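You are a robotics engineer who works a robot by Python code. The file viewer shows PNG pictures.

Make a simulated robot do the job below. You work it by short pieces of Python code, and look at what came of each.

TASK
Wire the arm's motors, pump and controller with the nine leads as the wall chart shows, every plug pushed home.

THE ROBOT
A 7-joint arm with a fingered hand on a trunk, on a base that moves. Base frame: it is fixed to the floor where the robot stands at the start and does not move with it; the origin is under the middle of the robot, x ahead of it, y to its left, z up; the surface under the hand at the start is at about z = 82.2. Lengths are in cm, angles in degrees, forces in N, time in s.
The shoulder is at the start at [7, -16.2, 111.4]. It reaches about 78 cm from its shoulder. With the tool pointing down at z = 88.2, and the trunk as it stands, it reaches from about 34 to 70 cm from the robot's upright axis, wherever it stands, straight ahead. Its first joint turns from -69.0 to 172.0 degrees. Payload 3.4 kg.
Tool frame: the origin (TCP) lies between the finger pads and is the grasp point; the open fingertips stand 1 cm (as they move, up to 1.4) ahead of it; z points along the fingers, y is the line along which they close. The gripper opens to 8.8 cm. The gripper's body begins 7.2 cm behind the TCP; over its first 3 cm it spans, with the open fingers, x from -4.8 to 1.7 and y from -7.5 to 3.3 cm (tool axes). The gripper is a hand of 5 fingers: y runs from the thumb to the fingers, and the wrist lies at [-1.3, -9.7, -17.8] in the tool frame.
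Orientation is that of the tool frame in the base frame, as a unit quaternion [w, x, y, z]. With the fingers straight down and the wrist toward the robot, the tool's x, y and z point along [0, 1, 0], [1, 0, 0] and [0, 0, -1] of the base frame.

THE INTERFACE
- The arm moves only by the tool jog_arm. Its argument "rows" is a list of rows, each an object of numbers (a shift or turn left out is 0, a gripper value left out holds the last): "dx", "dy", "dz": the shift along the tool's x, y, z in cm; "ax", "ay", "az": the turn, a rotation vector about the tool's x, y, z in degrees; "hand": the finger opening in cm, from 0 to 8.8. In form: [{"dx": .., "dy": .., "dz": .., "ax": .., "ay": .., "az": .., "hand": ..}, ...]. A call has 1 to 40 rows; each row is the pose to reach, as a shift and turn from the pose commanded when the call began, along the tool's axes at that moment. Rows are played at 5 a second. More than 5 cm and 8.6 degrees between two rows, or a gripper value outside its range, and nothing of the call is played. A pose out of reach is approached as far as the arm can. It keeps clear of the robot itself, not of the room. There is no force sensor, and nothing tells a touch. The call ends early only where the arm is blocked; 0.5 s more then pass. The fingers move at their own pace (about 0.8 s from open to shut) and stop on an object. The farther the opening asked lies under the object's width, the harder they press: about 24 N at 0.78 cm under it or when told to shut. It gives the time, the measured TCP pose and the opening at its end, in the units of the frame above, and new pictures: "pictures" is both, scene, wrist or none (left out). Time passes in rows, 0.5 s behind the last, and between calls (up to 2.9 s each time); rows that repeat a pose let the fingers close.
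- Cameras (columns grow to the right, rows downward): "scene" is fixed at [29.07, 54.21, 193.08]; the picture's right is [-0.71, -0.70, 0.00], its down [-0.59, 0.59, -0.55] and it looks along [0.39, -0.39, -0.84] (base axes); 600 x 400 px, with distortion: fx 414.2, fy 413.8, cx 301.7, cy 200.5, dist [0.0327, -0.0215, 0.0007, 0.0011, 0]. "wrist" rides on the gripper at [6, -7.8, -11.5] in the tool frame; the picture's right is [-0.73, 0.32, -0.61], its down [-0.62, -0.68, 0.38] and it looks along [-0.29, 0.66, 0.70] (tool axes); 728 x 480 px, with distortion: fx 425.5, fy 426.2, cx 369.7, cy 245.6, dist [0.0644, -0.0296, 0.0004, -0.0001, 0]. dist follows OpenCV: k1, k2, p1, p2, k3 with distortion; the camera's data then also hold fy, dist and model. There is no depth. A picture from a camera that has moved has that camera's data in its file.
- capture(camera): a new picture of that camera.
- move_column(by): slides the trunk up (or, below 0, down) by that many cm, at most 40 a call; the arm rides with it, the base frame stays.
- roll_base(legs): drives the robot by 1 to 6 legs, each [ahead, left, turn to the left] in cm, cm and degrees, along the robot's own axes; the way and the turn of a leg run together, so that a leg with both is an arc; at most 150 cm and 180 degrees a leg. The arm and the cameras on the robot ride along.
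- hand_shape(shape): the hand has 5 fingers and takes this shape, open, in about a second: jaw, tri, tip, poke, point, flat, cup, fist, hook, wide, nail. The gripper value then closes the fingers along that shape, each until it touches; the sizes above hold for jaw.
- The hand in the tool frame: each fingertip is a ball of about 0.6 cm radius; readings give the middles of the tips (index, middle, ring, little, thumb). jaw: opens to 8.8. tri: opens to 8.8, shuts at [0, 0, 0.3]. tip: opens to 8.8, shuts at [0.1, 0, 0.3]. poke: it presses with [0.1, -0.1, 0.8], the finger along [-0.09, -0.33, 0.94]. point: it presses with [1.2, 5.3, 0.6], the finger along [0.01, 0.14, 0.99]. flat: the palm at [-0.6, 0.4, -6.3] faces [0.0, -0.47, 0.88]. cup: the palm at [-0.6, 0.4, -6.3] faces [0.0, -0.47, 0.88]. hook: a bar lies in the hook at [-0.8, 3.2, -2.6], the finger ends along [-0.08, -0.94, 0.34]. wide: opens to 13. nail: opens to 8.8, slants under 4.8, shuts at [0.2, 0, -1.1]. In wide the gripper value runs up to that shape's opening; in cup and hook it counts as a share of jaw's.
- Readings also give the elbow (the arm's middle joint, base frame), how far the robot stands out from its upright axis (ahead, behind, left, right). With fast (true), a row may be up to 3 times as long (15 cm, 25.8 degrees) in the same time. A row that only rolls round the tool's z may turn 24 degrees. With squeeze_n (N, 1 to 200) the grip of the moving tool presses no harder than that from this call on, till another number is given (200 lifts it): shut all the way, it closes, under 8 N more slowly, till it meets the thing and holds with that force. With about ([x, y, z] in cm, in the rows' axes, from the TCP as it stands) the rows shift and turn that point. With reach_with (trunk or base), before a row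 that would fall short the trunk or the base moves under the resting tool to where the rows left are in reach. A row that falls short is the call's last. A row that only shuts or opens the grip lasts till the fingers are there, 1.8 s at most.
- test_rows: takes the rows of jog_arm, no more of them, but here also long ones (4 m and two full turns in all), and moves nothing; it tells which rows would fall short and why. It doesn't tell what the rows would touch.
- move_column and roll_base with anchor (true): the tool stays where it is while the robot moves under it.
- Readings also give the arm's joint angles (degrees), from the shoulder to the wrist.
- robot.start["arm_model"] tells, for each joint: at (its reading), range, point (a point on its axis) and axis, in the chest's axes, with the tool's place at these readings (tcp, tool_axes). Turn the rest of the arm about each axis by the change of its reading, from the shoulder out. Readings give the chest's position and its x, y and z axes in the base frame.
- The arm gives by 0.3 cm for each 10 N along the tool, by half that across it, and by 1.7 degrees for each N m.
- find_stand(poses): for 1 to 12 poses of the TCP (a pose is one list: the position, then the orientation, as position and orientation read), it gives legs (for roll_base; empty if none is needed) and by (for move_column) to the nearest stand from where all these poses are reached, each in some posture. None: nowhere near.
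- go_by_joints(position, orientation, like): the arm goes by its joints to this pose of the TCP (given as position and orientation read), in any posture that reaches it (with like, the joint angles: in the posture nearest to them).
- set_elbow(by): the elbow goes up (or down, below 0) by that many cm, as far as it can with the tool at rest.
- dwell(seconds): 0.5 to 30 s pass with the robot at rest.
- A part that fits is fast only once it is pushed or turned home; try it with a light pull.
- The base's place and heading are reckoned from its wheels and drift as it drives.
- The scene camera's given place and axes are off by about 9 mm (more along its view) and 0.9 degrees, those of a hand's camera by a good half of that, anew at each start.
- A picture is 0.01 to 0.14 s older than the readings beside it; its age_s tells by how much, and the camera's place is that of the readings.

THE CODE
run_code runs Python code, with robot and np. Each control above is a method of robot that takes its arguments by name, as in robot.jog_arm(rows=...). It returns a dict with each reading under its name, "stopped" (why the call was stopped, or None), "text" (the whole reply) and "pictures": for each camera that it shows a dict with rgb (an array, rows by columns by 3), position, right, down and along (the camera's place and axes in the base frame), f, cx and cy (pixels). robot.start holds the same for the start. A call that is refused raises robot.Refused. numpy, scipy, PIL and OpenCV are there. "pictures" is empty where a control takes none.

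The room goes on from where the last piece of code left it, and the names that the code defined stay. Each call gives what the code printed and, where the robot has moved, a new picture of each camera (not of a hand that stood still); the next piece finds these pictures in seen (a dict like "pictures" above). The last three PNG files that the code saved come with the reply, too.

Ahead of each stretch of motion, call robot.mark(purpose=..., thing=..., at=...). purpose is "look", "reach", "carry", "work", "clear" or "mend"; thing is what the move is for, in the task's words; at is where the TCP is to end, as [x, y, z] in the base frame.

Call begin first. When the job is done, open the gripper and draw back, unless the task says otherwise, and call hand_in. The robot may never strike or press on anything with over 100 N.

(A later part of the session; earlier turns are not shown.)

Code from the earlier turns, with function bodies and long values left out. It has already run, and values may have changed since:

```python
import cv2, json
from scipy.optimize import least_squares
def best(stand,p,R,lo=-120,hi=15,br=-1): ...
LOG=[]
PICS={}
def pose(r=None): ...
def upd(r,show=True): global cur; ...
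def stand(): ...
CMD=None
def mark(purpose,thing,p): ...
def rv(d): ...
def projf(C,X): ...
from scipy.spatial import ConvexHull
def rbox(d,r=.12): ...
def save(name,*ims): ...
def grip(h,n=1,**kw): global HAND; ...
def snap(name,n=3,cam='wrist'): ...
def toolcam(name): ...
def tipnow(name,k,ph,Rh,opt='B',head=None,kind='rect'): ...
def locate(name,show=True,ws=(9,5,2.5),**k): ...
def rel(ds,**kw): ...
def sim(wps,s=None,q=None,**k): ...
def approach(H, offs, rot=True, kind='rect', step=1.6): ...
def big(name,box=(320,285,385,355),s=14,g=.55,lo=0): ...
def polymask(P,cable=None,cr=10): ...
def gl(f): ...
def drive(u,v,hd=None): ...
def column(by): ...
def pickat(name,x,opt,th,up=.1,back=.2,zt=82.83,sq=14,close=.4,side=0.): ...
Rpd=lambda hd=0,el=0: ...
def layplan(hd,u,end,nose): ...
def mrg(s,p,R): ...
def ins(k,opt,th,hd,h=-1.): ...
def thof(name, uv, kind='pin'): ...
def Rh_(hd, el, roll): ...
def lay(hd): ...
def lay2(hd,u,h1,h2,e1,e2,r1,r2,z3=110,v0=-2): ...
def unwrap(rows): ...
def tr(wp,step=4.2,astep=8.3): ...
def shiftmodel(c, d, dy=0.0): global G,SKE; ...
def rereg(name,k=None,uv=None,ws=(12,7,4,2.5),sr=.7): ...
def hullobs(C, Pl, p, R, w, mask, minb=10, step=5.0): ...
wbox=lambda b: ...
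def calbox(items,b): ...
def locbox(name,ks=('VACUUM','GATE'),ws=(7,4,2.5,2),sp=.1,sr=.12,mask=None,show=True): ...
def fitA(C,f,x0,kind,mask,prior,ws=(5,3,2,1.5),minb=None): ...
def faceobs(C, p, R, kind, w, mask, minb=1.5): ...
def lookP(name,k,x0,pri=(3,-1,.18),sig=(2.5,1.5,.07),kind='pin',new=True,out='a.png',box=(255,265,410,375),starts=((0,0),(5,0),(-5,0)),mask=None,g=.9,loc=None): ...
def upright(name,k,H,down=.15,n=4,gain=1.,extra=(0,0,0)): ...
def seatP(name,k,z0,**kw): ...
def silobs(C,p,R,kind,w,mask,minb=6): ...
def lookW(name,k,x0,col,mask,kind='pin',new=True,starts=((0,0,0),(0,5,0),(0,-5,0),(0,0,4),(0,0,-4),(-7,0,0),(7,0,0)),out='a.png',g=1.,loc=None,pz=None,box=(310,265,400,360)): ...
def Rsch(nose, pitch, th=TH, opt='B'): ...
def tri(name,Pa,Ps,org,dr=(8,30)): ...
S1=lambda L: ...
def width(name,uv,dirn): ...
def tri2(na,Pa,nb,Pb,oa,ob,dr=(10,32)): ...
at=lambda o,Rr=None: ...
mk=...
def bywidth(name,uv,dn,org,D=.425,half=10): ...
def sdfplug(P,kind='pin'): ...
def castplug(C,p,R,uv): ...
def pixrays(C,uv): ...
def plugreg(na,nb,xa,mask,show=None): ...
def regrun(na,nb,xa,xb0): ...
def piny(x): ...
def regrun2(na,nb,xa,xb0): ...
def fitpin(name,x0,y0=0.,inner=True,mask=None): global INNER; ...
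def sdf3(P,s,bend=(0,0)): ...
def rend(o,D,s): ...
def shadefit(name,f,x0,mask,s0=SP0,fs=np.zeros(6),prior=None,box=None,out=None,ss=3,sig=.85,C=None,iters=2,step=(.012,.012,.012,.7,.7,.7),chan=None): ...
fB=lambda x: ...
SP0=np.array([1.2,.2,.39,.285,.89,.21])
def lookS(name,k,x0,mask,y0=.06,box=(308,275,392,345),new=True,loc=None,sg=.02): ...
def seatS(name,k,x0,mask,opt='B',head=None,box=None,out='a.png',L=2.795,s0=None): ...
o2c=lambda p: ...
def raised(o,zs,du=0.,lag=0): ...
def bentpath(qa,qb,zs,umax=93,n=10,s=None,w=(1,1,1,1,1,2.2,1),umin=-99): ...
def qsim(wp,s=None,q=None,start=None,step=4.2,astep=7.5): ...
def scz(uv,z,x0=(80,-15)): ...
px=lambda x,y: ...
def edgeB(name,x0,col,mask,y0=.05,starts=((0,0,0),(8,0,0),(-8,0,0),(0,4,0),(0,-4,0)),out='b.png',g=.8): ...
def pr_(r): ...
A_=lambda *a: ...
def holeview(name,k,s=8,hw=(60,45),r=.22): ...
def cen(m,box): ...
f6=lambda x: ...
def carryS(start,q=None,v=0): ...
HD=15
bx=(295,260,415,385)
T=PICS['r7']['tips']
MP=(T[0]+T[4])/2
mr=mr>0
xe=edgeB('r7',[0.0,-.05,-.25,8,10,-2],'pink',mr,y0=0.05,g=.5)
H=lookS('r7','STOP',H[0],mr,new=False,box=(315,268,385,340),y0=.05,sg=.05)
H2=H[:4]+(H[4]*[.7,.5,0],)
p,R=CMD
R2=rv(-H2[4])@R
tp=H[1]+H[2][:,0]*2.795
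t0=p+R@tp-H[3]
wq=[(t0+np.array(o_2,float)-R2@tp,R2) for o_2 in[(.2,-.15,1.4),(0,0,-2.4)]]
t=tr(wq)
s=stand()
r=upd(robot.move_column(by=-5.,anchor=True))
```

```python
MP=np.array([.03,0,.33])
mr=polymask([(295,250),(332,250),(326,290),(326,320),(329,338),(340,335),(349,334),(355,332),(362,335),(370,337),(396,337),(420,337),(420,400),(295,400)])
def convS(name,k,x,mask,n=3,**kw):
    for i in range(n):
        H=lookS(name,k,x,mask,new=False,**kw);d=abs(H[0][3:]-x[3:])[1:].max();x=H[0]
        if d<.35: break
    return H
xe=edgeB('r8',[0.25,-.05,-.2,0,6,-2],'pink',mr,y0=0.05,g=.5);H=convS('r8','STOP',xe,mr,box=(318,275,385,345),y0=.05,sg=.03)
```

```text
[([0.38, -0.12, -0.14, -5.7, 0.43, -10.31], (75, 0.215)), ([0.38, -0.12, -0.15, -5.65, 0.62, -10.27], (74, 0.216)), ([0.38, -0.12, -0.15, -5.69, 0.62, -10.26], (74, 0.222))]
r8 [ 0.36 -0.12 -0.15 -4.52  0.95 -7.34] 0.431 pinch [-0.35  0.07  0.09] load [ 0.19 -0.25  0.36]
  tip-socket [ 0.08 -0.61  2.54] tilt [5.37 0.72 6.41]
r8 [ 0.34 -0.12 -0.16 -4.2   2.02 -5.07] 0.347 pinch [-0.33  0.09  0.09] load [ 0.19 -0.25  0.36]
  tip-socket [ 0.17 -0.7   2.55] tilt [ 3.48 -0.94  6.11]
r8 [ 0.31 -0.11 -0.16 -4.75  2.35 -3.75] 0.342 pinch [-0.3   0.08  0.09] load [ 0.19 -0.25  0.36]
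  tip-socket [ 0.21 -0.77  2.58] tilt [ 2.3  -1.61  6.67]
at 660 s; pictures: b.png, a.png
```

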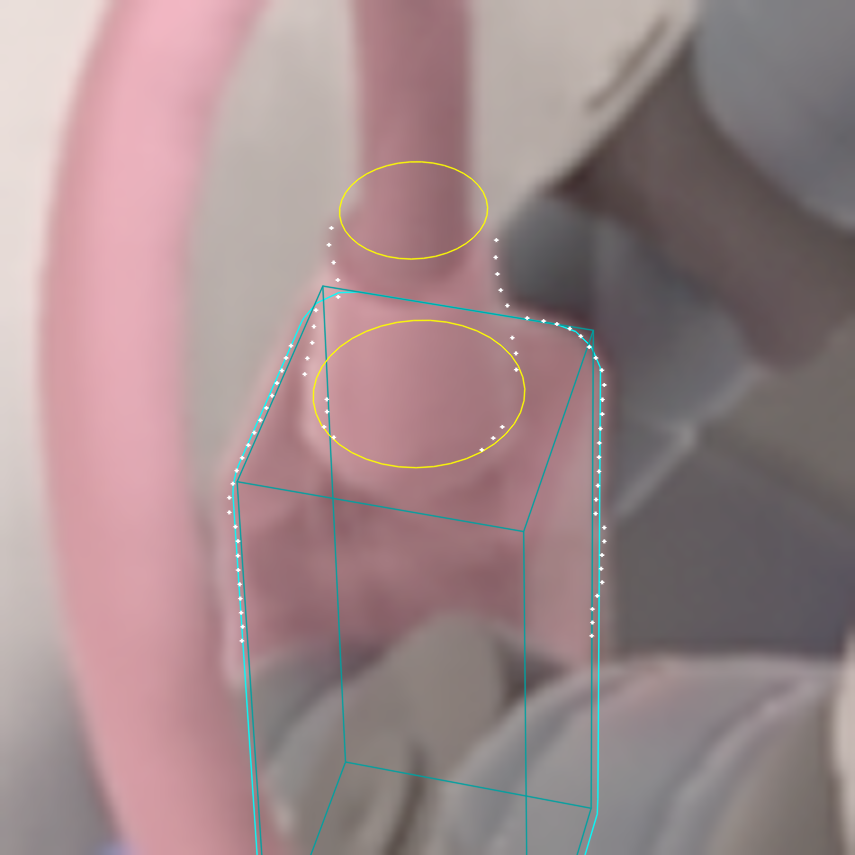

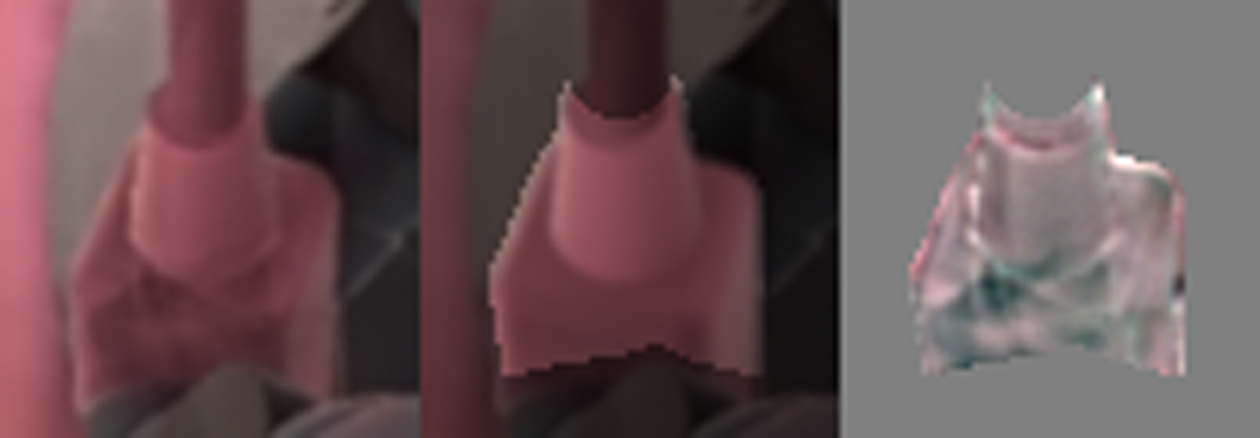

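```python
mark('carry','pink lead plug to STOP',CMD[0]+[-.25,.82,-2])
d=np.array([-.25,.82,-2.0]);r=rel([d*[.5,.5,.3],d*[.9,.9,.7],d*[1,1,.93],d])
snap('r9',n=2);snap('r9',n=12);locate('r9');print(PICS['r9']['tips'][[0,4]]);save('c.png',big('r9',bx,6,.5))
```

```text
t 661.5 p [97.06 39.31 95.07] w 0.77 q [43.6, 7.0, 10.7, 52.3, -46.4, -59.9, 112.2] stop None
  err [ 0.2  -0.05  0.05] [-0.06 -0.03 -0.04]
  r9 63 med 0.13 [-0.02  0.01 -0.02  0.06 -0.04 -0.01] +- [0.01 0.01 0.03]
[[ 0.09  0.89  0.25]
 [ 0.32 -0.99  0.23]]
at 662 s; pictures: scene, wrist, c.png
```

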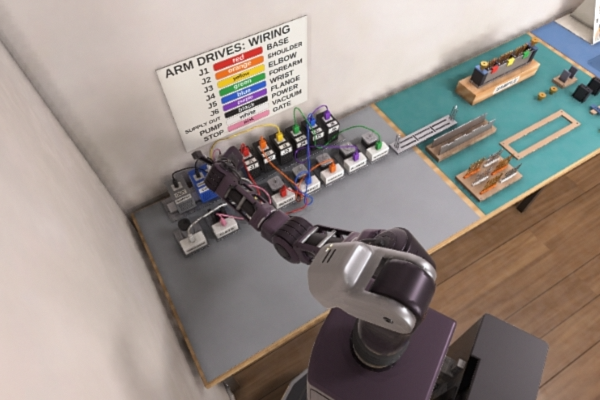

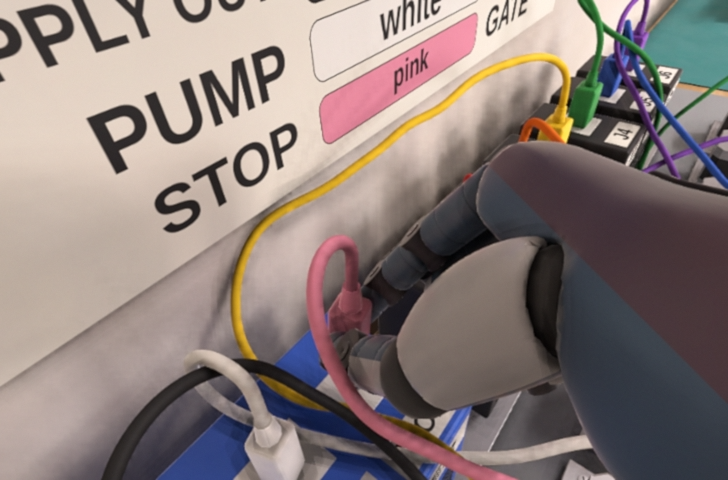

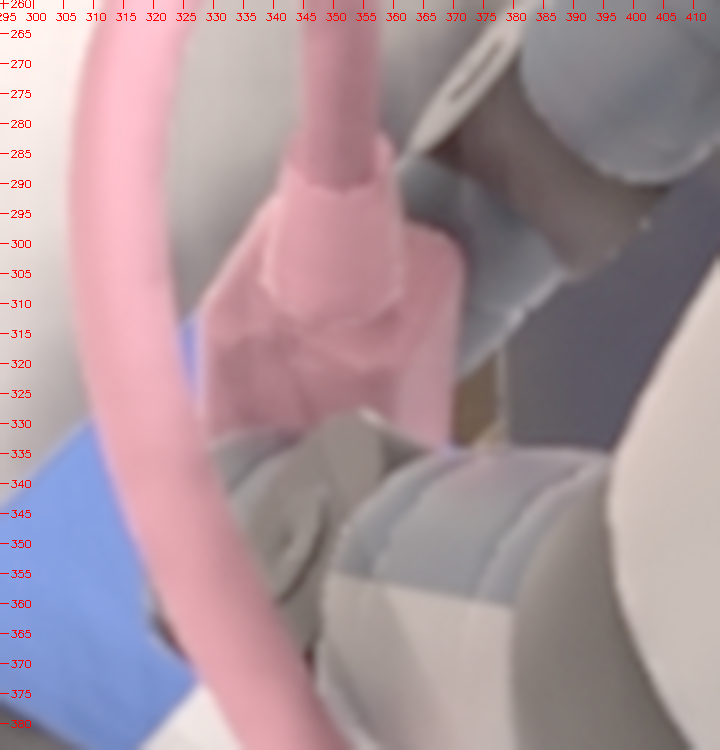

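```python
print([(l['clock'],l['gripper_width'],l['fingertips'][0],l['fingertips'][4]) for l in LOG[-8:] if 'fingertips' in l])
grip(0.,squeeze_n=200)
snap('r10',n=2);snap('r10b',n=2);snap('r10',n=12);locate('r10');print(PICS['r10']['tips'][[0,4]]);save('c.png',np.hstack([big('r10b',bx,5,.5),big('r10',bx,5,.5)]))
```

```text
[(645.6, 2.59, [0.06, 1.88, 0.23], [-0.02, -1.93, 0.26]), (647.1, 2.59, [0.06, 1.88, 0.23], [-0.02, -1.93, 0.26]), (648.9, 0.82, [0.16, 0.92, 0.29], [-0.26, -1.03, 0.2]), (650.0, 0.75, [0.26, 0.92, 0.34], [0.34, -1.0, 0.17]), (654.2, 0.67, [0.16, 0.93, 0.26], [0.34, -1.0, 0.17]), (658.5, 0.82, [0.25, 0.89, 0.34], [0.54, -0.98, 0.27]), (660.1, 0.77, [0.09, 0.89, 0.25], [0.0, -1.05, 0.16]), (661.5, 0.77, [0.09, 0.89, 0.25], [0.32, -0.99, 0.23])]
t 662.4 p [97.06 39.32 95.09] w 0.56 q [43.6, 7.0, 10.7, 52.3, -46.4, -59.9, 112.2] stop None
  tips [0.09, 0.89, 0.25] [0.13, -0.89, 0.21]
  r10 62 med 0.10 [-0.02  0.01 -0.02  0.05 -0.05  0.  ] +- [0.01 0.01 0.03]
[[ 0.09  0.89  0.25]
 [ 0.13 -0.89  0.21]]
at 662 s; pictures: scene, wrist, c.png
```

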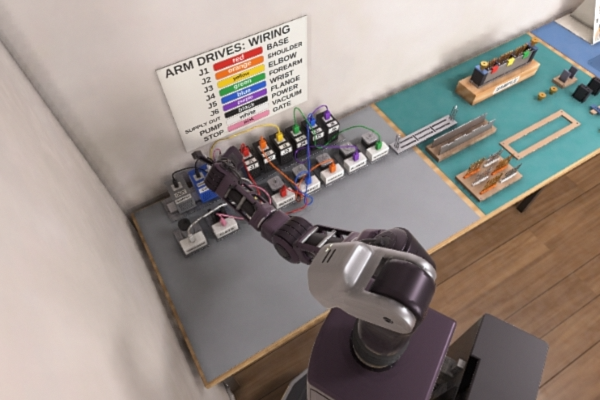

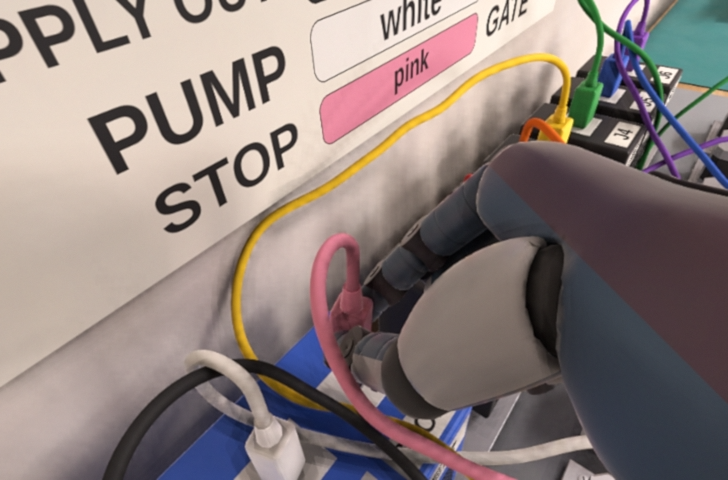

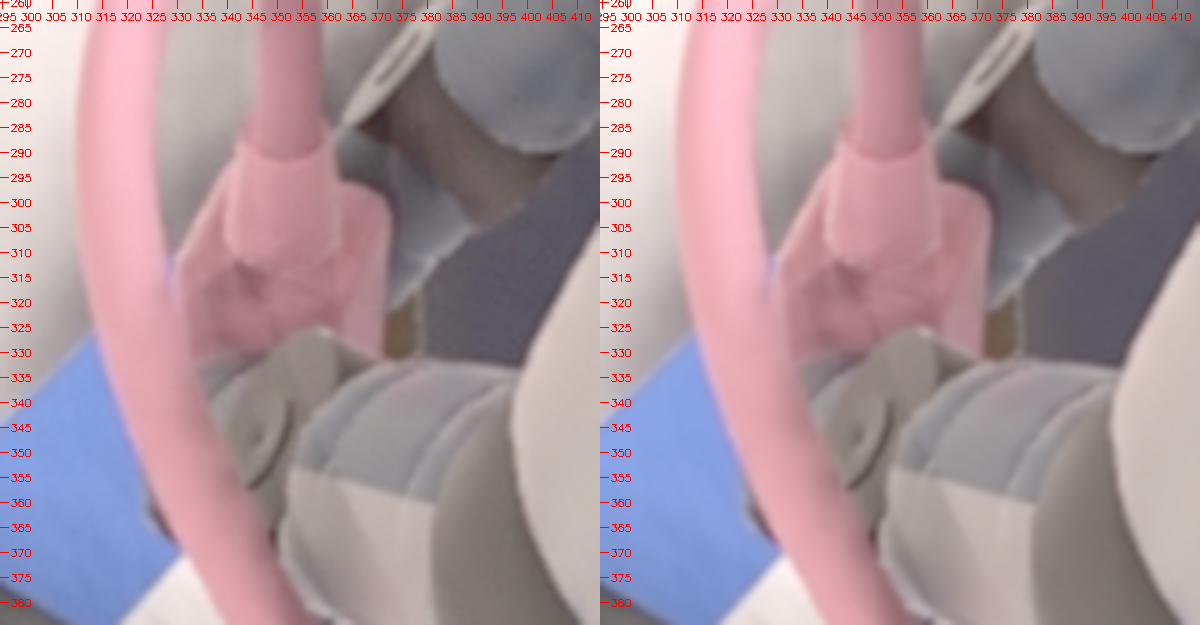

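```python
mr=polymask([(295,250),(334,250),(326,280),(325,300),(328,315),(332,331),(340,330),(348,329),(354,325),(360,325),(366,330),(372,331),(396,333),(420,333),(420,400),(295,400)])
T=PICS['r10']['tips'];MP=np.array([.09,0,.28])
save('c.png',big('r10',(322,275,382,340),15,.8,20))
xe=edgeB('r10',[0.15,-.05,-.15,-3,3,-2],'pink',mr,y0=0.05,g=.5)
Hs=[convS('r10','STOP',x_,mr,n=4,box=(322,272,385,340),y0=.05,sg=.03) for x_ in(xe,)]
```

```text
[([-0.21, -0.08, -0.12, -3.86, 7.04, 7.81], (67, 0.245)), ([-0.14, -0.07, -0.13, -3.73, 6.6, 5.45], (68, 0.268)), ([-0.13, -0.07, -0.13, -3.94, 6.42, 5.05], (68, 0.27))]
r10 [-0.13 -0.11 -0.15 -2.11  6.7   2.33] 0.434 pinch [0.07 0.1  0.09] load [ 0.25 -0.16  0.29]
  tip-socket [ 0.3  -0.07  0.98] tilt [-2.33 -7.49  4.11]
r10 [-0.03 -0.1  -0.16  0.13  5.35 -2.23] 0.352 pinch [-0.04  0.1   0.09] load [ 0.25 -0.16  0.29]
  tip-socket [0.19 0.11 0.86] tilt [ 1.7  -4.97  1.84]
r10 [ 0.03 -0.12 -0.17 -0.41  4.79 -4.84] 0.336 pinch [-0.1   0.11  0.09] load [ 0.25 -0.16  0.29]
  tip-socket [0.13 0.25 0.8 ] tilt [ 4.04 -3.71  2.36]
r10 [ 0.04 -0.12 -0.17 -0.55  4.61 -5.21] 0.332 pinch [-0.11  0.11  0.09] load [ 0.25 -0.16  0.29]
  tip-socket [0.11 0.26 0.79] tilt [ 4.35 -3.43  2.5 ]
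at 662 s; pictures: c.png, b.png, a.png
```

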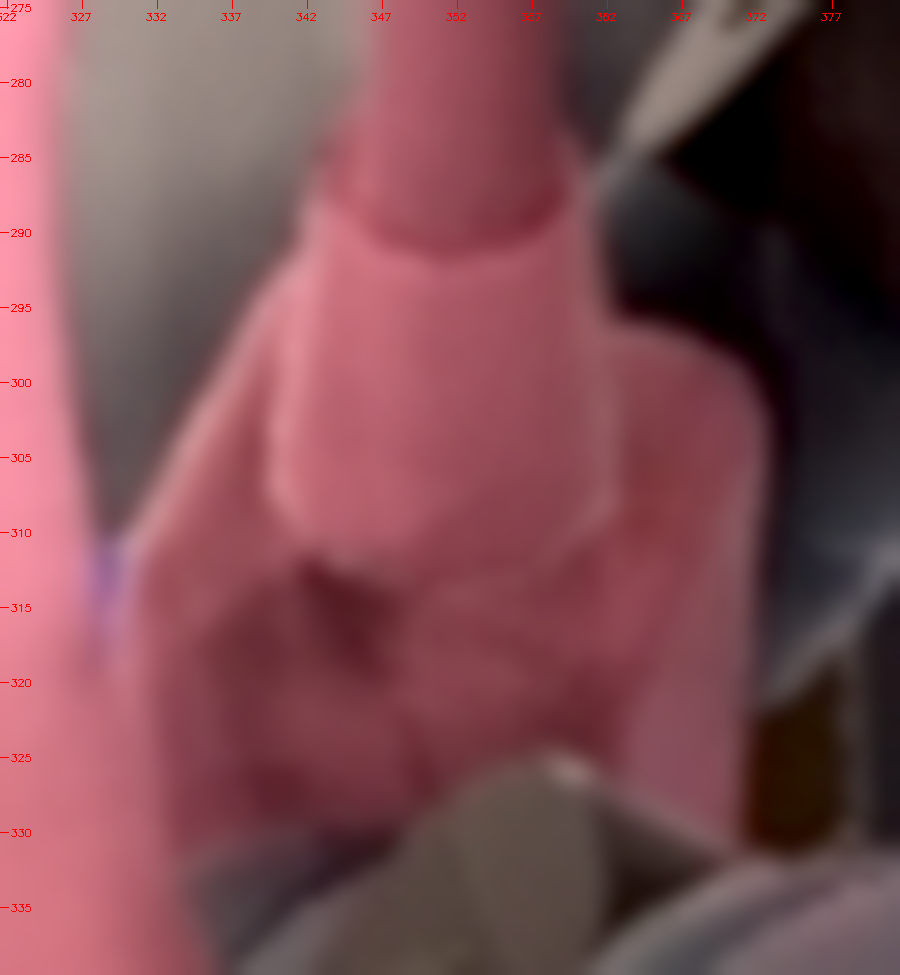

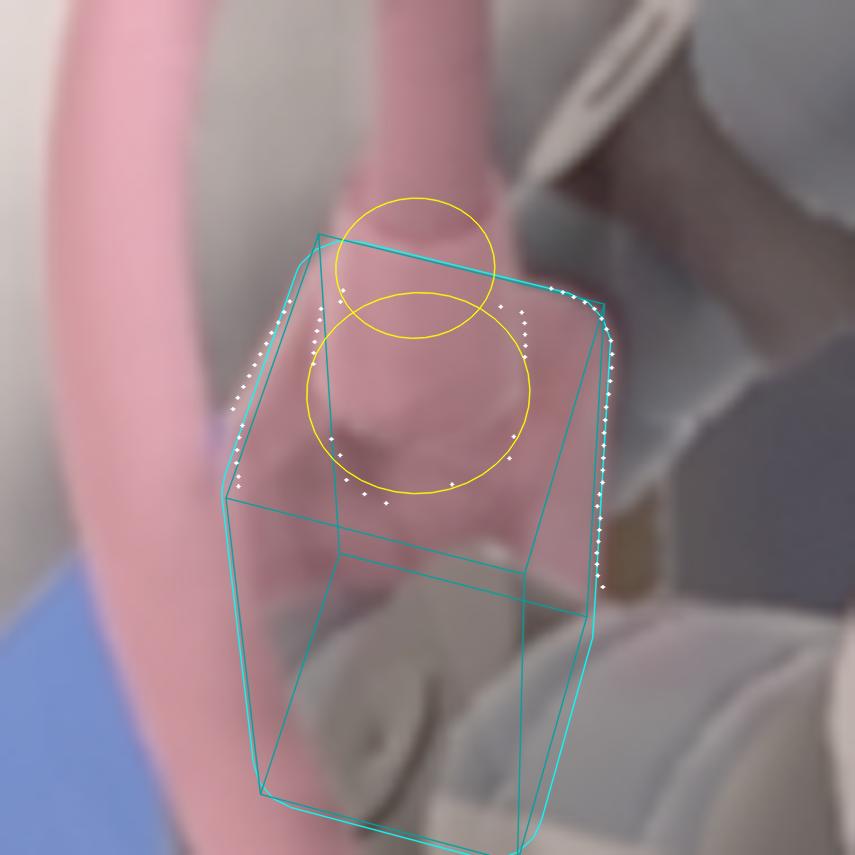

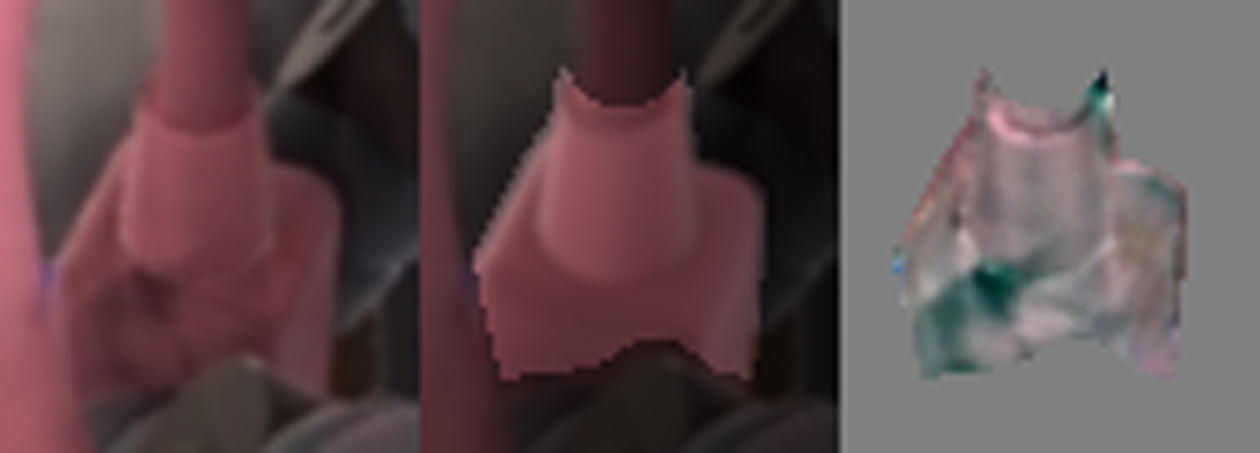

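```python
def manfit(name,x0,top,base,sil,y0=.06,sg=.03,s=SP0,show='a.png',box=(322,275,382,340)):
    C=toolcam(name);a=np.linspace(0,2*np.pi,240);ring=lambda x,r:np.stack([x+0*a,r*np.cos(a),r*np.sin(a)],1);M=rbox(np.array([2.79,s[0],s[0]]),s[1])
    def sd_(poly,pts):
        h=poly[ConvexHull(poly).vertices];A,B=h,np.roll(h,-1,0);n=np.stack([(B-A)[:,1],-(B-A)[:,0]],1);n/=np.linalg.norm(n,axis=1)[:,None];return ((np.array(pts)[:,None]-A)*n).sum(2).max(1)
    def cur_(x):
        p,R=fB(x);return [projf(C,P@R.T+p) for P in(ring(-1.395-s[4],s[3]),ring(-1.395,s[2]),M)]
    def res(x): return np.concatenate([sd_(c,q)/.4 for c,q in zip(cur_(x),(top,base,sil))]+[[(piny(x)[1]-y0)/sg]])
    so=least_squares(res,x0,x_scale=[.05]*3+[1]*3,loss='soft_l1');print(name,so.x,'sd',np.sqrt(np.diag(np.linalg.inv(so.jac.T@so.jac))),piny(so.x),(so.fun*.4).round(1))
    o=big(name,box,15,.8,20)
    for c in cur_(so.x): cv2.polylines(o,[(((c[ConvexHull(c).vertices]-box[:2]+.5)*15)*16).astype(np.int32)],True,(0,255,255),1,cv2.LINE_AA,4)
    save(show,o);return so.x
P15=lambda L:[(322+a/15-.5,275+b/15-.5) for a,b in L]
top=P15([(325,195),(380,245),(445,262),(520,245),(570,205)]);base=P15([(268,470),(288,530),(340,563),(400,583),(460,595),(550,570),(610,510),(622,450)])
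sil=P15([(280,268),(230,340),(180,430),(130,520),(625,318),(680,328),(725,347),(765,400),(770,460),(760,600),(752,720),(742,830)])
xm=manfit('r10',Hs[0][0],top,base,sil);tipnow('r10','STOP',*fB(xm),'B',HD,'pin')
```

```text
r10 [ 0.02 -0.09 -0.16  1.06  3.86 -5.08] sd [0.05 0.04 0.02 1.32 0.4  0.52] [-0.09  0.09  0.08] [-0.3 -0.2 -0.  -0.2 -0.2 -0.1  0.6  0.1  0.1  0.6  0.6  0.2 -0.2 -0.1  0.2  0.2  0.1 -0.1  0.3  0.2  0.1  0.2  0.1  0.1 -0.1  0.4]
  tip-socket [0.09 0.22 0.8 ] tilt [ 4.03 -2.78  0.88]
at 662 s; pictures: a.png
```

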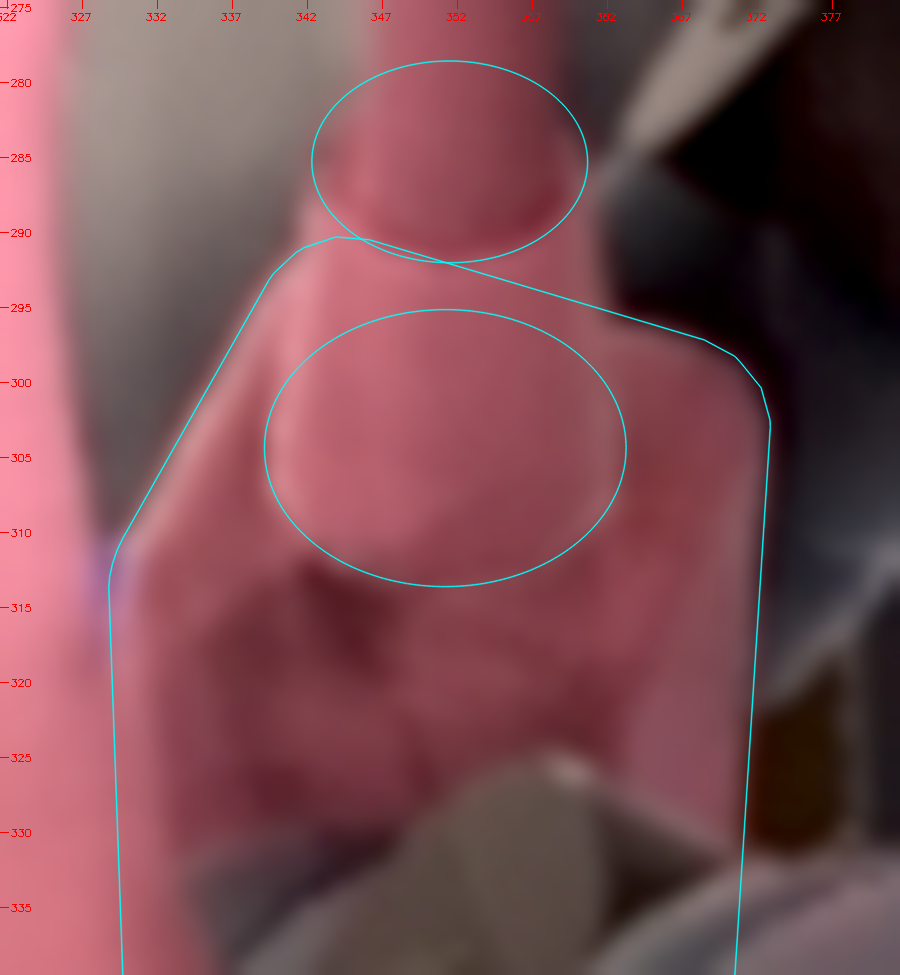

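```python
x10=(Hs[0][0]+xm)/2;mark('work','pink lead plug into STOP',CMD[0]-[0,0,2.2])
d=np.array([-.1,-.25,-.6]);r=rel([d*[.8,.8,.5],d])
snap('r11',n=2);snap('r11',n=12);locate('r11');print(PICS['r11']['tips'][[0,4]]);save('c.png',big('r11',(322,275,382,340),15,.8,20))
mk0=mk;mk=mr;xr=regrun2('r10','r11',x10,x10);tipnow('r11','STOP',*fB(xr),'B',HD,'pin');H=convS('r11','STOP',xr,mr,n=3,box=(322,272,385,340),y0=.06,sg=.03)
```

```text
t 663.3 p [96.94 39.27 94.38] w 0.55 q [43.0, 7.1, 10.8, 52.0, -46.6, -59.2, 112.7] stop None
  err [ 0.18  0.16 -0.04] [-0.1  -0.04  0.07]
  r11 64 med 0.13 [-0.08 -0.12 -0.04  0.08 -0.04 -0.07] +- [0.01 0.01 0.03]
[[ 0.09  0.89  0.25]
 [ 0.09 -0.77  0.29]]
r10 r11 [ 0.01 -0.11 -0.16 -0.17  4.08 -5.47] cost 0.029920109756719937 [-0.08  0.1   0.09]
  tip-socket [-0.07  0.03  0.17] tilt [ 4.41 -2.88  2.1 ]
r11 [ 0.06 -0.1  -0.17 -1.26  4.2  -6.43] 0.333 pinch [-0.13  0.08  0.09] load [ 0.19 -0.13  0.25]
  tip-socket [-0.07  0.07  0.13] tilt [ 5.35 -2.71  3.19]
r11 [ 0.08 -0.09 -0.18 -1.36  4.   -6.94] 0.321 pinch [-0.15  0.07  0.1 ] load [ 0.19 -0.13  0.25]
  tip-socket [-0.09  0.09  0.11] tilt [ 5.79 -2.37  3.29]
r11 [ 0.08 -0.08 -0.18 -1.38  4.05 -6.54] 0.325 pinch [-0.15  0.07  0.1 ] load [ 0.19 -0.13  0.25]
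  tip-socket [-0.07  0.06  0.11] tilt [ 5.41 -2.53  3.31]
at 663 s; pictures: scene, wrist, c.png, a.png
```

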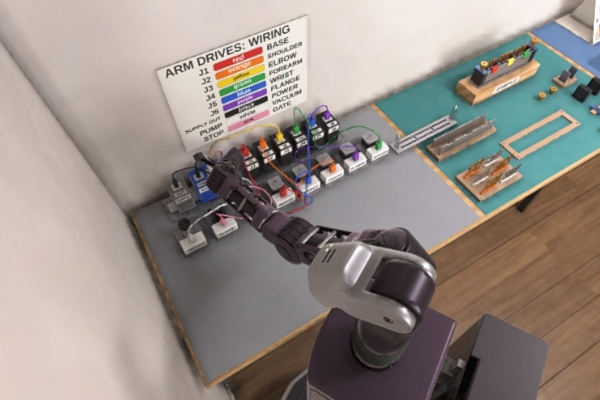

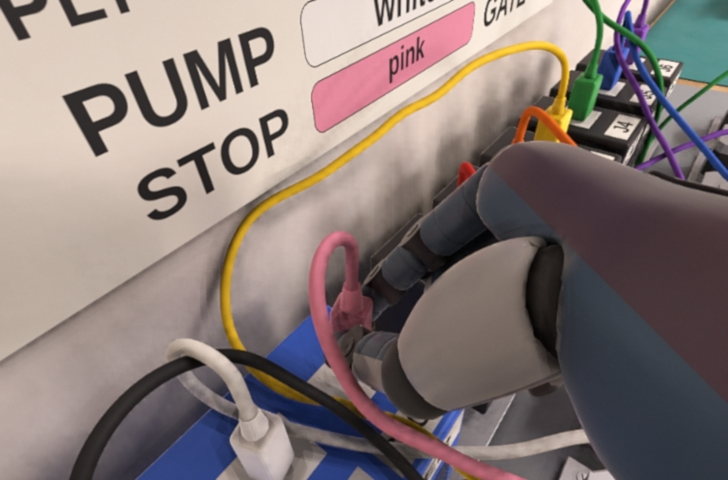

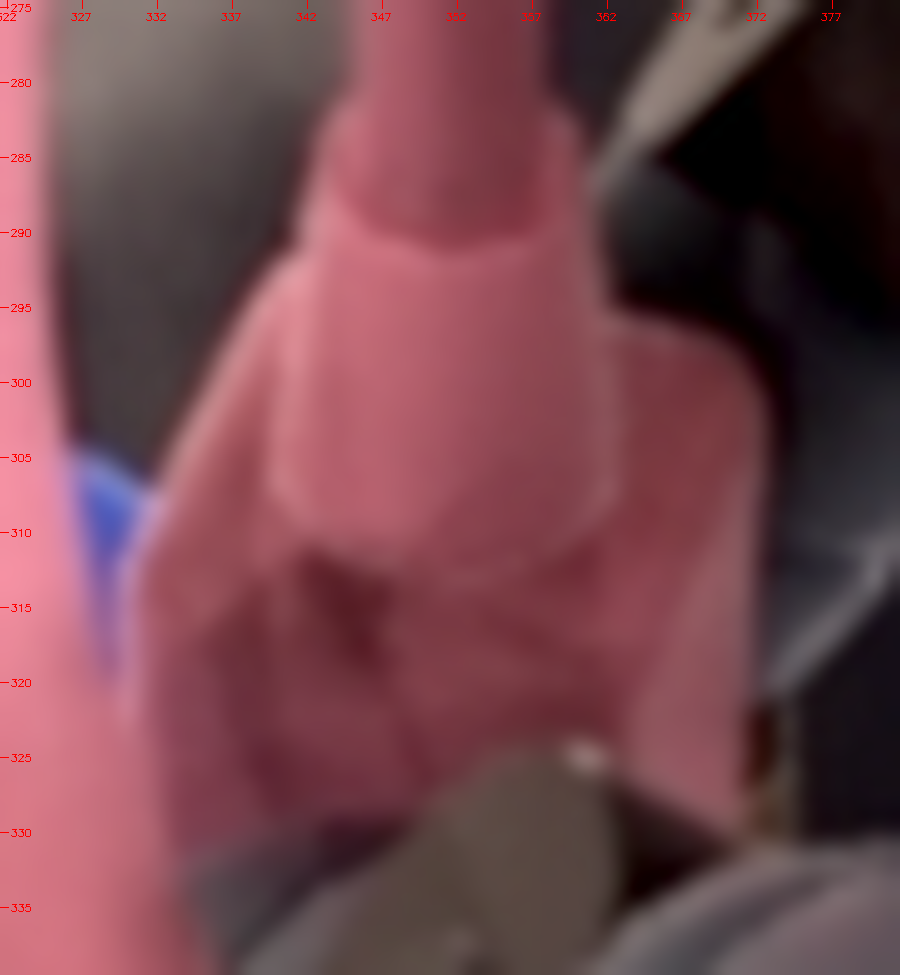

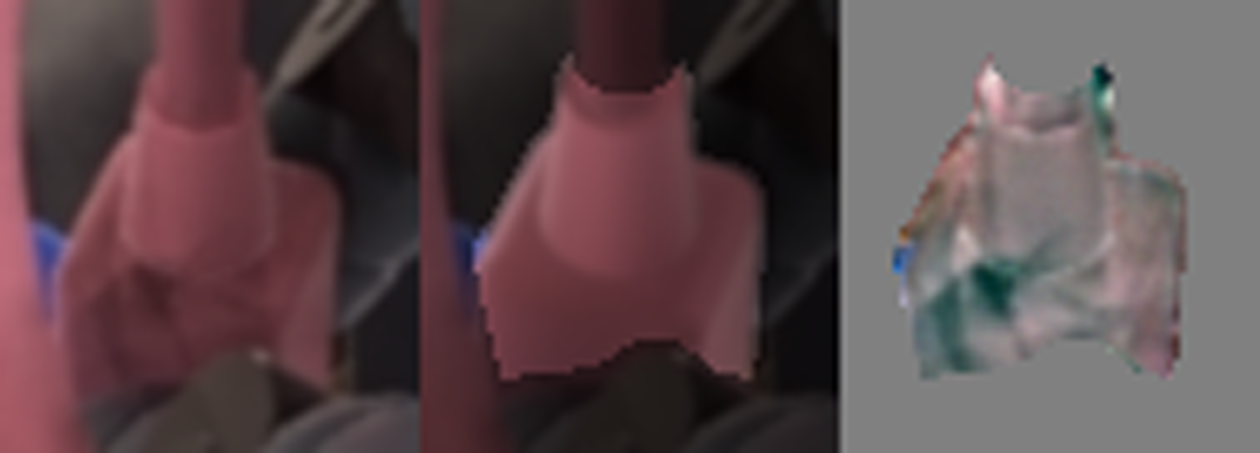

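```python
FREE=PICS['r11']['fit'][0]-CMD[0];x11=(H[0]+xr)/2
d=np.array([.06,-.04,0]);r=rel([d+[0,0,-.1],d+[0,0,-.3],d+[0.01,.01,-.52]])
snap('r12',n=2);snap('r12',n=10);locate('r12');xr=regrun2('r11','r12',x11,x11);tipnow('r12','STOP',*fB(xr),'B',HD,'pin');H=convS('r12','STOP',xr,mr,n=2,box=(322,272,385,340),y0=.07,sg=.03)
```

```text
t 664.3 p [97.   39.16 94.  ] w 0.55 q [43.0, 7.3, 10.7, 50.9, -46.8, -58.4, 113.6] stop None
  err [0.17 0.09 0.1 ] [-0.03 -0.13 -0.04]
  r12 68 med 0.12 [-0.03 -0.07 -0.01  0.01 -0.05  0.  ] +- [0.01 0.01 0.03]
r11 r12 [ 0.01 -0.09 -0.18  0.13  4.66 -7.16] cost 0.0633776064263821 [-0.08  0.08  0.11]
  tip-socket [ 0.03  0.07 -0.19] tilt [ 6.24 -3.09  1.79]
r12 [ 0.07 -0.07 -0.19 -0.95  3.74 -9.06] 0.381 pinch [-0.14  0.05  0.11] load [-0.   -0.01  0.14]
  tip-socket [-0.03  0.13 -0.24] tilt [ 7.81 -1.67  2.85]
r12 [ 0.08 -0.07 -0.19 -1.16  3.72 -9.24] 0.372 pinch [-0.15  0.04  0.11] load [-0.   -0.01  0.14]
  tip-socket [-0.03  0.14 -0.26] tilt [ 7.98 -1.59  3.06]
at 664 s; pictures: scene, wrist, a.png
```

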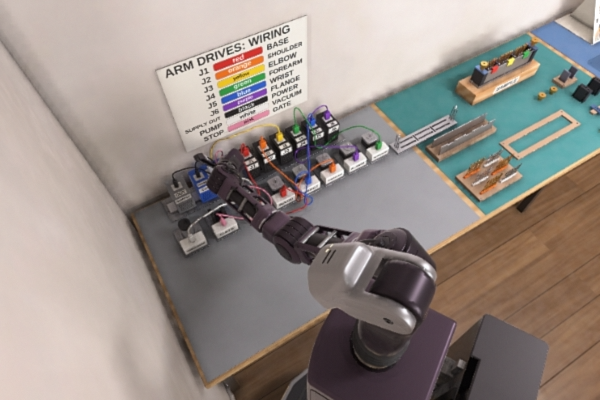

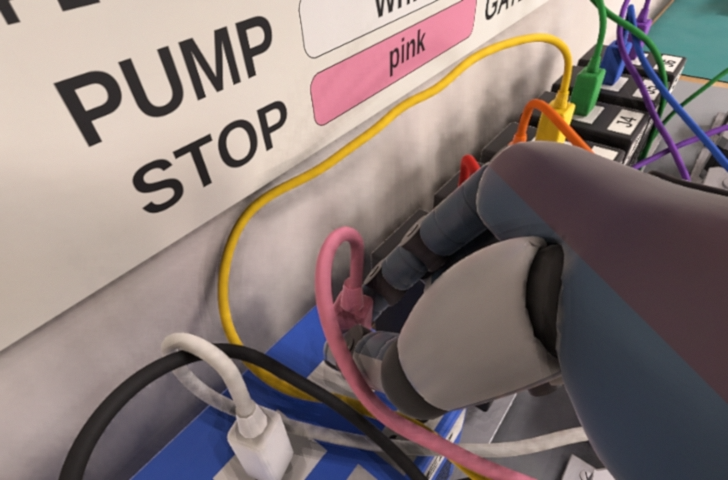

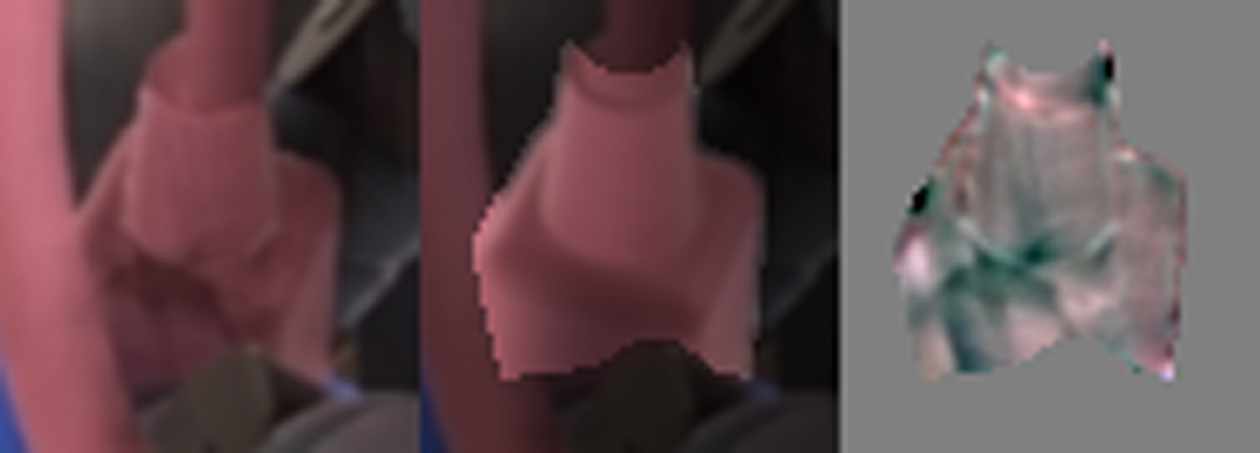

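```python
save('c.png',big('r12',(322,275,382,340),15,.8,20))
mr=polymask([(295,250),(338,250),(332,280),(332,295),(334,307),(338,322),(341,329),(348,327),(354,323),(360,323),(366,328),(372,329),(396,331),(420,331),(420,400),(295,400)]);mk=mr
xr=regrun2('r11','r12',x11,xr);tipnow('r12','STOP',*fB(xr),'B',HD,'pin');H=convS('r12','STOP',xr,mr,n=3,box=(326,268,385,338),y0=.07,sg=.03)
```

```text
r11 r12 [ 0.   -0.09 -0.19  0.44  4.77 -6.98] cost 0.05562749830489053 [-0.07  0.08  0.11]
  tip-socket [ 0.04  0.07 -0.18] tilt [ 6.1  -3.25  1.48]
r12 [ 0.05 -0.09 -0.19 -0.66  3.99 -9.17] 0.302 pinch [-0.13  0.07  0.11] load [-0.   -0.01  0.14]
  tip-socket [-0.03  0.16 -0.23] tilt [ 7.99 -1.88  2.56]
r12 [ 0.09 -0.08 -0.2  -0.72  3.71 -9.48] 0.3 pinch [-0.16  0.05  0.11] load [-0.   -0.01  0.14]
  tip-socket [-0.03  0.15 -0.26] tilt [ 8.21 -1.53  2.62]
at 664 s; pictures: c.png, a.png
```

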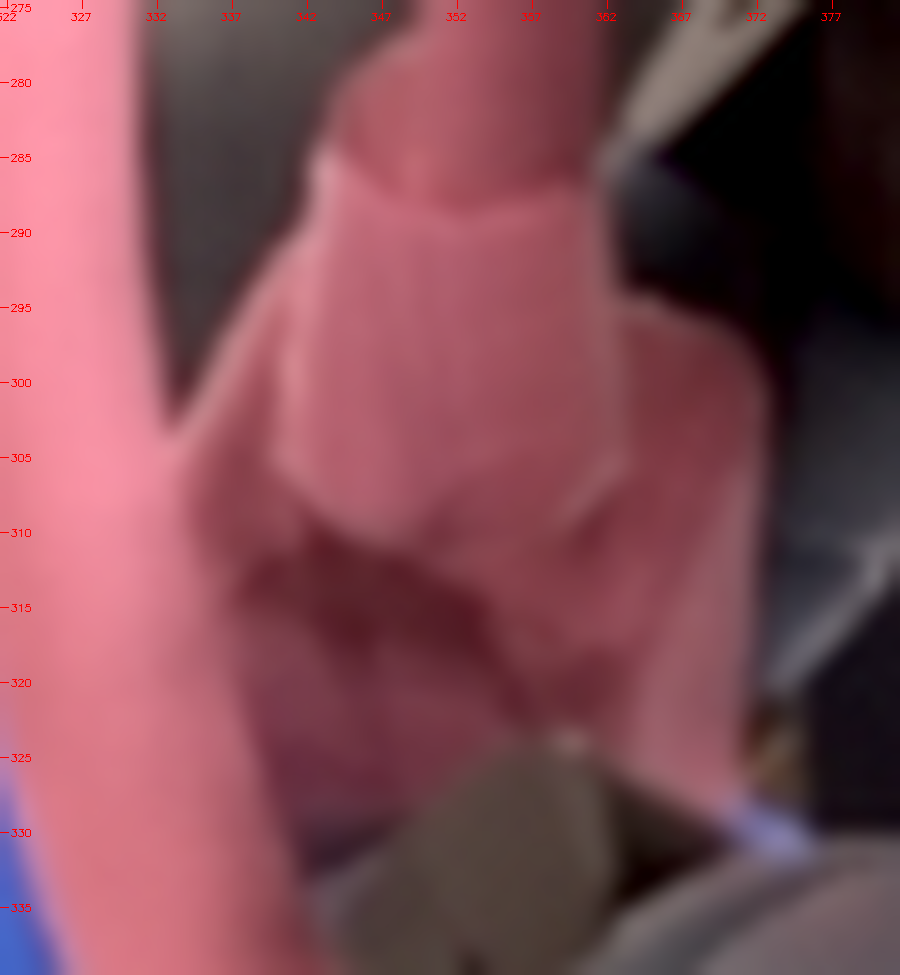

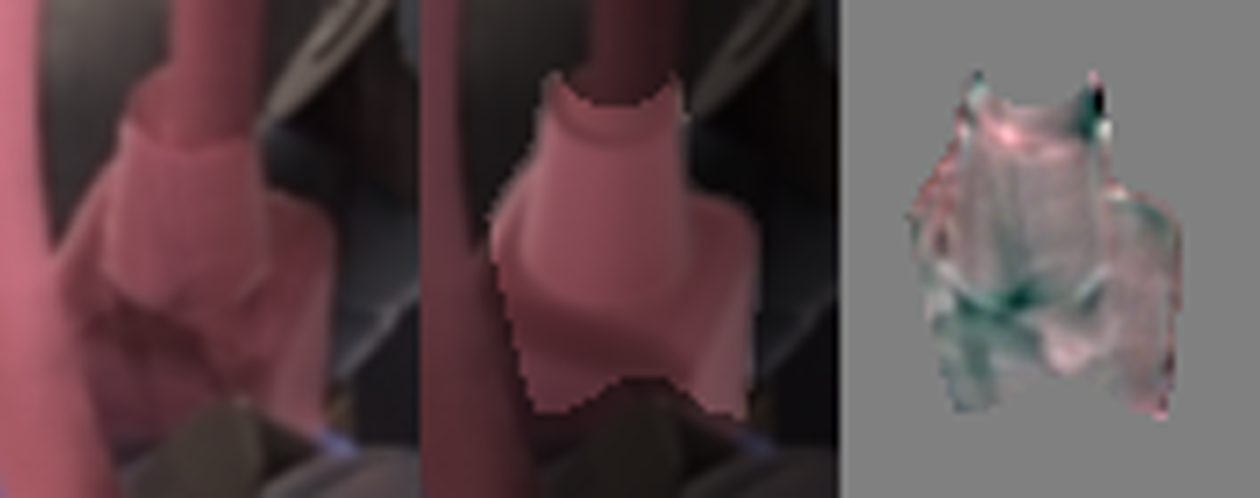

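```python
Hu=H[:4]+(np.array([6.5,-2.2,0]),);ds=upright('r12','STOP',Hu,down=.25,n=3);print(ds[-1]);r=rel(ds)
snap('r13',n=2);snap('r13',n=10);locate('r13');print('load',PICS['r13']['fit'][0]-CMD[0]-FREE,PICS['r13']['tips'][[0,4]]);save('c.png',big('r13',(322,275,382,340),15,.8,20))
```

```text
[ 0.11  0.31 -0.22]
t 665.0 p [96.97 39.31 93.84] w 0.55 q [43.5, 7.2, 10.5, 49.8, -47.4, -58.1, 114.5] stop None
  err [ 0.03 -0.08  0.16] [ 0.01 -0.12 -0.15]
  r13 67 med 0.11 [ 0.04 -0.09 -0.    0.02 -0.06  0.01] +- [0.01 0.01 0.03]
load [-0.09 -0.25  0.25] [[ 0.05  1.02  0.37]
 [ 0.1  -0.87  0.18]]
at 665 s; pictures: scene, wrist, c.png
```

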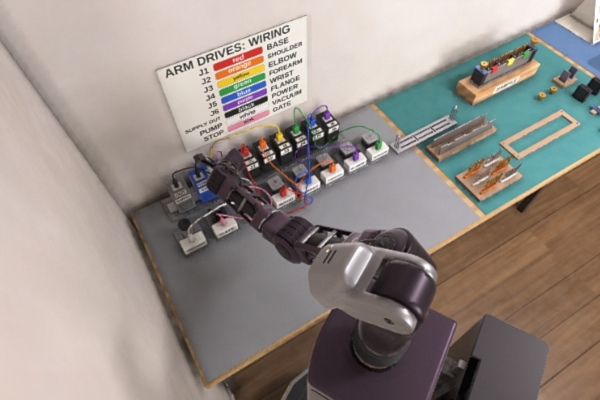

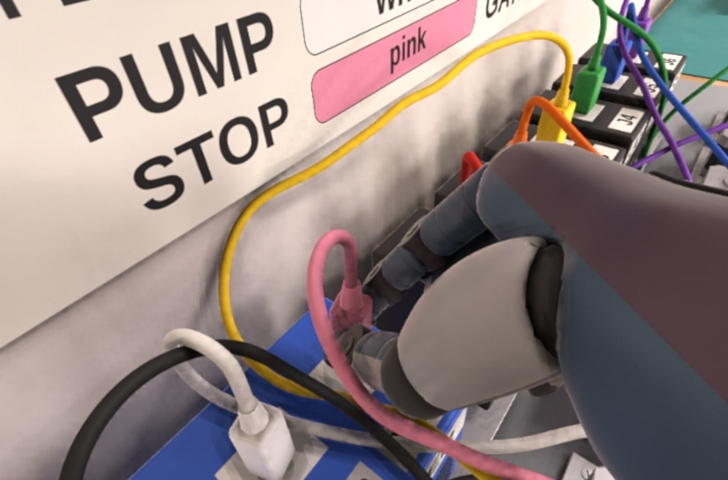

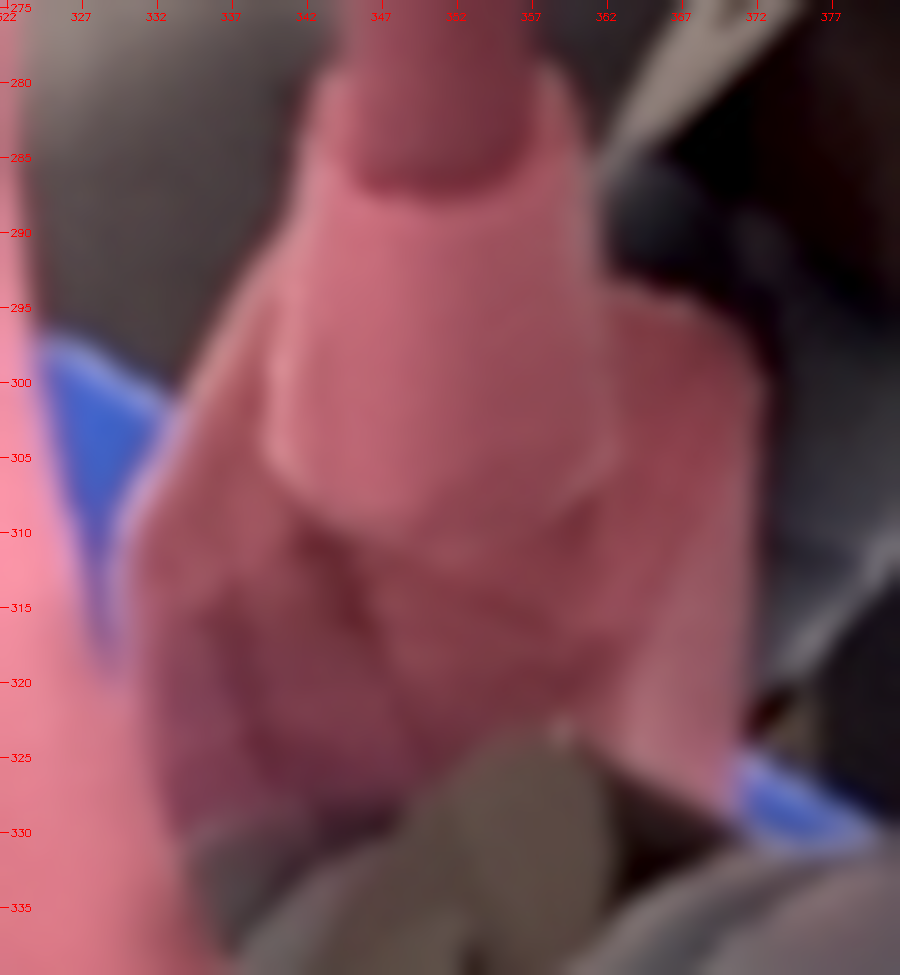

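```python
mr=polymask([(295,250),(332,250),(324,280),(324,298),(328,315),(332,330),(340,328),(348,327),(354,323),(360,322),(366,327),(372,329),(396,331),(420,331),(420,400),(295,400)]);mk=mr
xr=regrun2('r11','r13',x11,H[0]);tipnow('r13','STOP',*fB(xr),'B',HD,'pin');H=convS('r13','STOP',xr,mr,n=3,box=(322,268,385,338),y0=.07,sg=.03)
```

```text
r11 r13 [-0.02 -0.09 -0.17 -0.64  3.36 -6.88] cost 0.03166250844795854 [-0.05  0.09  0.1 ]
  tip-socket [-0.02  0.11 -0.28] tilt [ 5.58 -1.88  2.47]
r13 [ 0.02 -0.08 -0.18 -1.04  3.63 -6.91] 0.312 pinch [-0.08  0.06  0.11] load [-0.09 -0.25  0.25]
  tip-socket [ 0.01  0.1  -0.31] tilt [ 5.68 -2.13  2.87]
at 665 s; pictures: a.png
```

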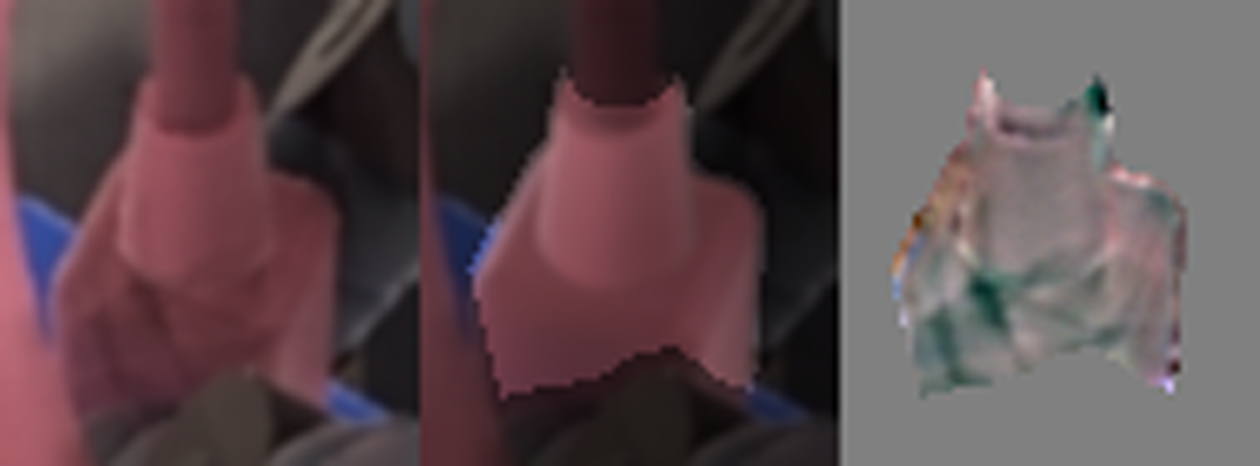

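```python
r=rel([[.05,.12,-.08],[.08,.22,-.25],[.09,.27,-.48],[.09,.3,-.7],[.09,.32,-.9]])
snap('r14',n=2);snap('r14',n=10);locate('r14');print('load',PICS['r14']['fit'][0]-CMD[0]-FREE,PICS['r14']['tips'][[0,4]]);save('c.png',big('r14',(315,265,385,340),12,.8,20))
xr=regrun2('r13','r14',H[0],H[0]+[-.1,0,0,0,0,2]);tipnow('r14','STOP',*fB(xr),'B',HD,'pin')
```

```text
t 666.2 p [97.21 39.55 93.44] w 0.54 q [44.5, 7.3, 10.0, 46.4, -48.7, -56.7, 116.9] stop None
  err [ 0.19 -0.16  0.66] [-0.22 -0.41 -0.01]
  r14 75 med 0.12 [-0.06 -0.08  0.06  0.04 -0.01 -0.07] +- [0.01 0.01 0.02]
load [-0.02 -0.23  0.72] [[ 0.14  0.9   0.28]
 [ 0.09 -0.79  0.17]]
r13 r14 [-0.03 -0.07 -0.12 -4.66 -1.09 -2.08] cost 0.07081481384861106 [-0.03  0.07  0.05]
  tip-socket [-0.04  0.12 -0.72] tilt [-0.42  0.89  6.45]
at 666 s; pictures: scene, wrist, c.png
```

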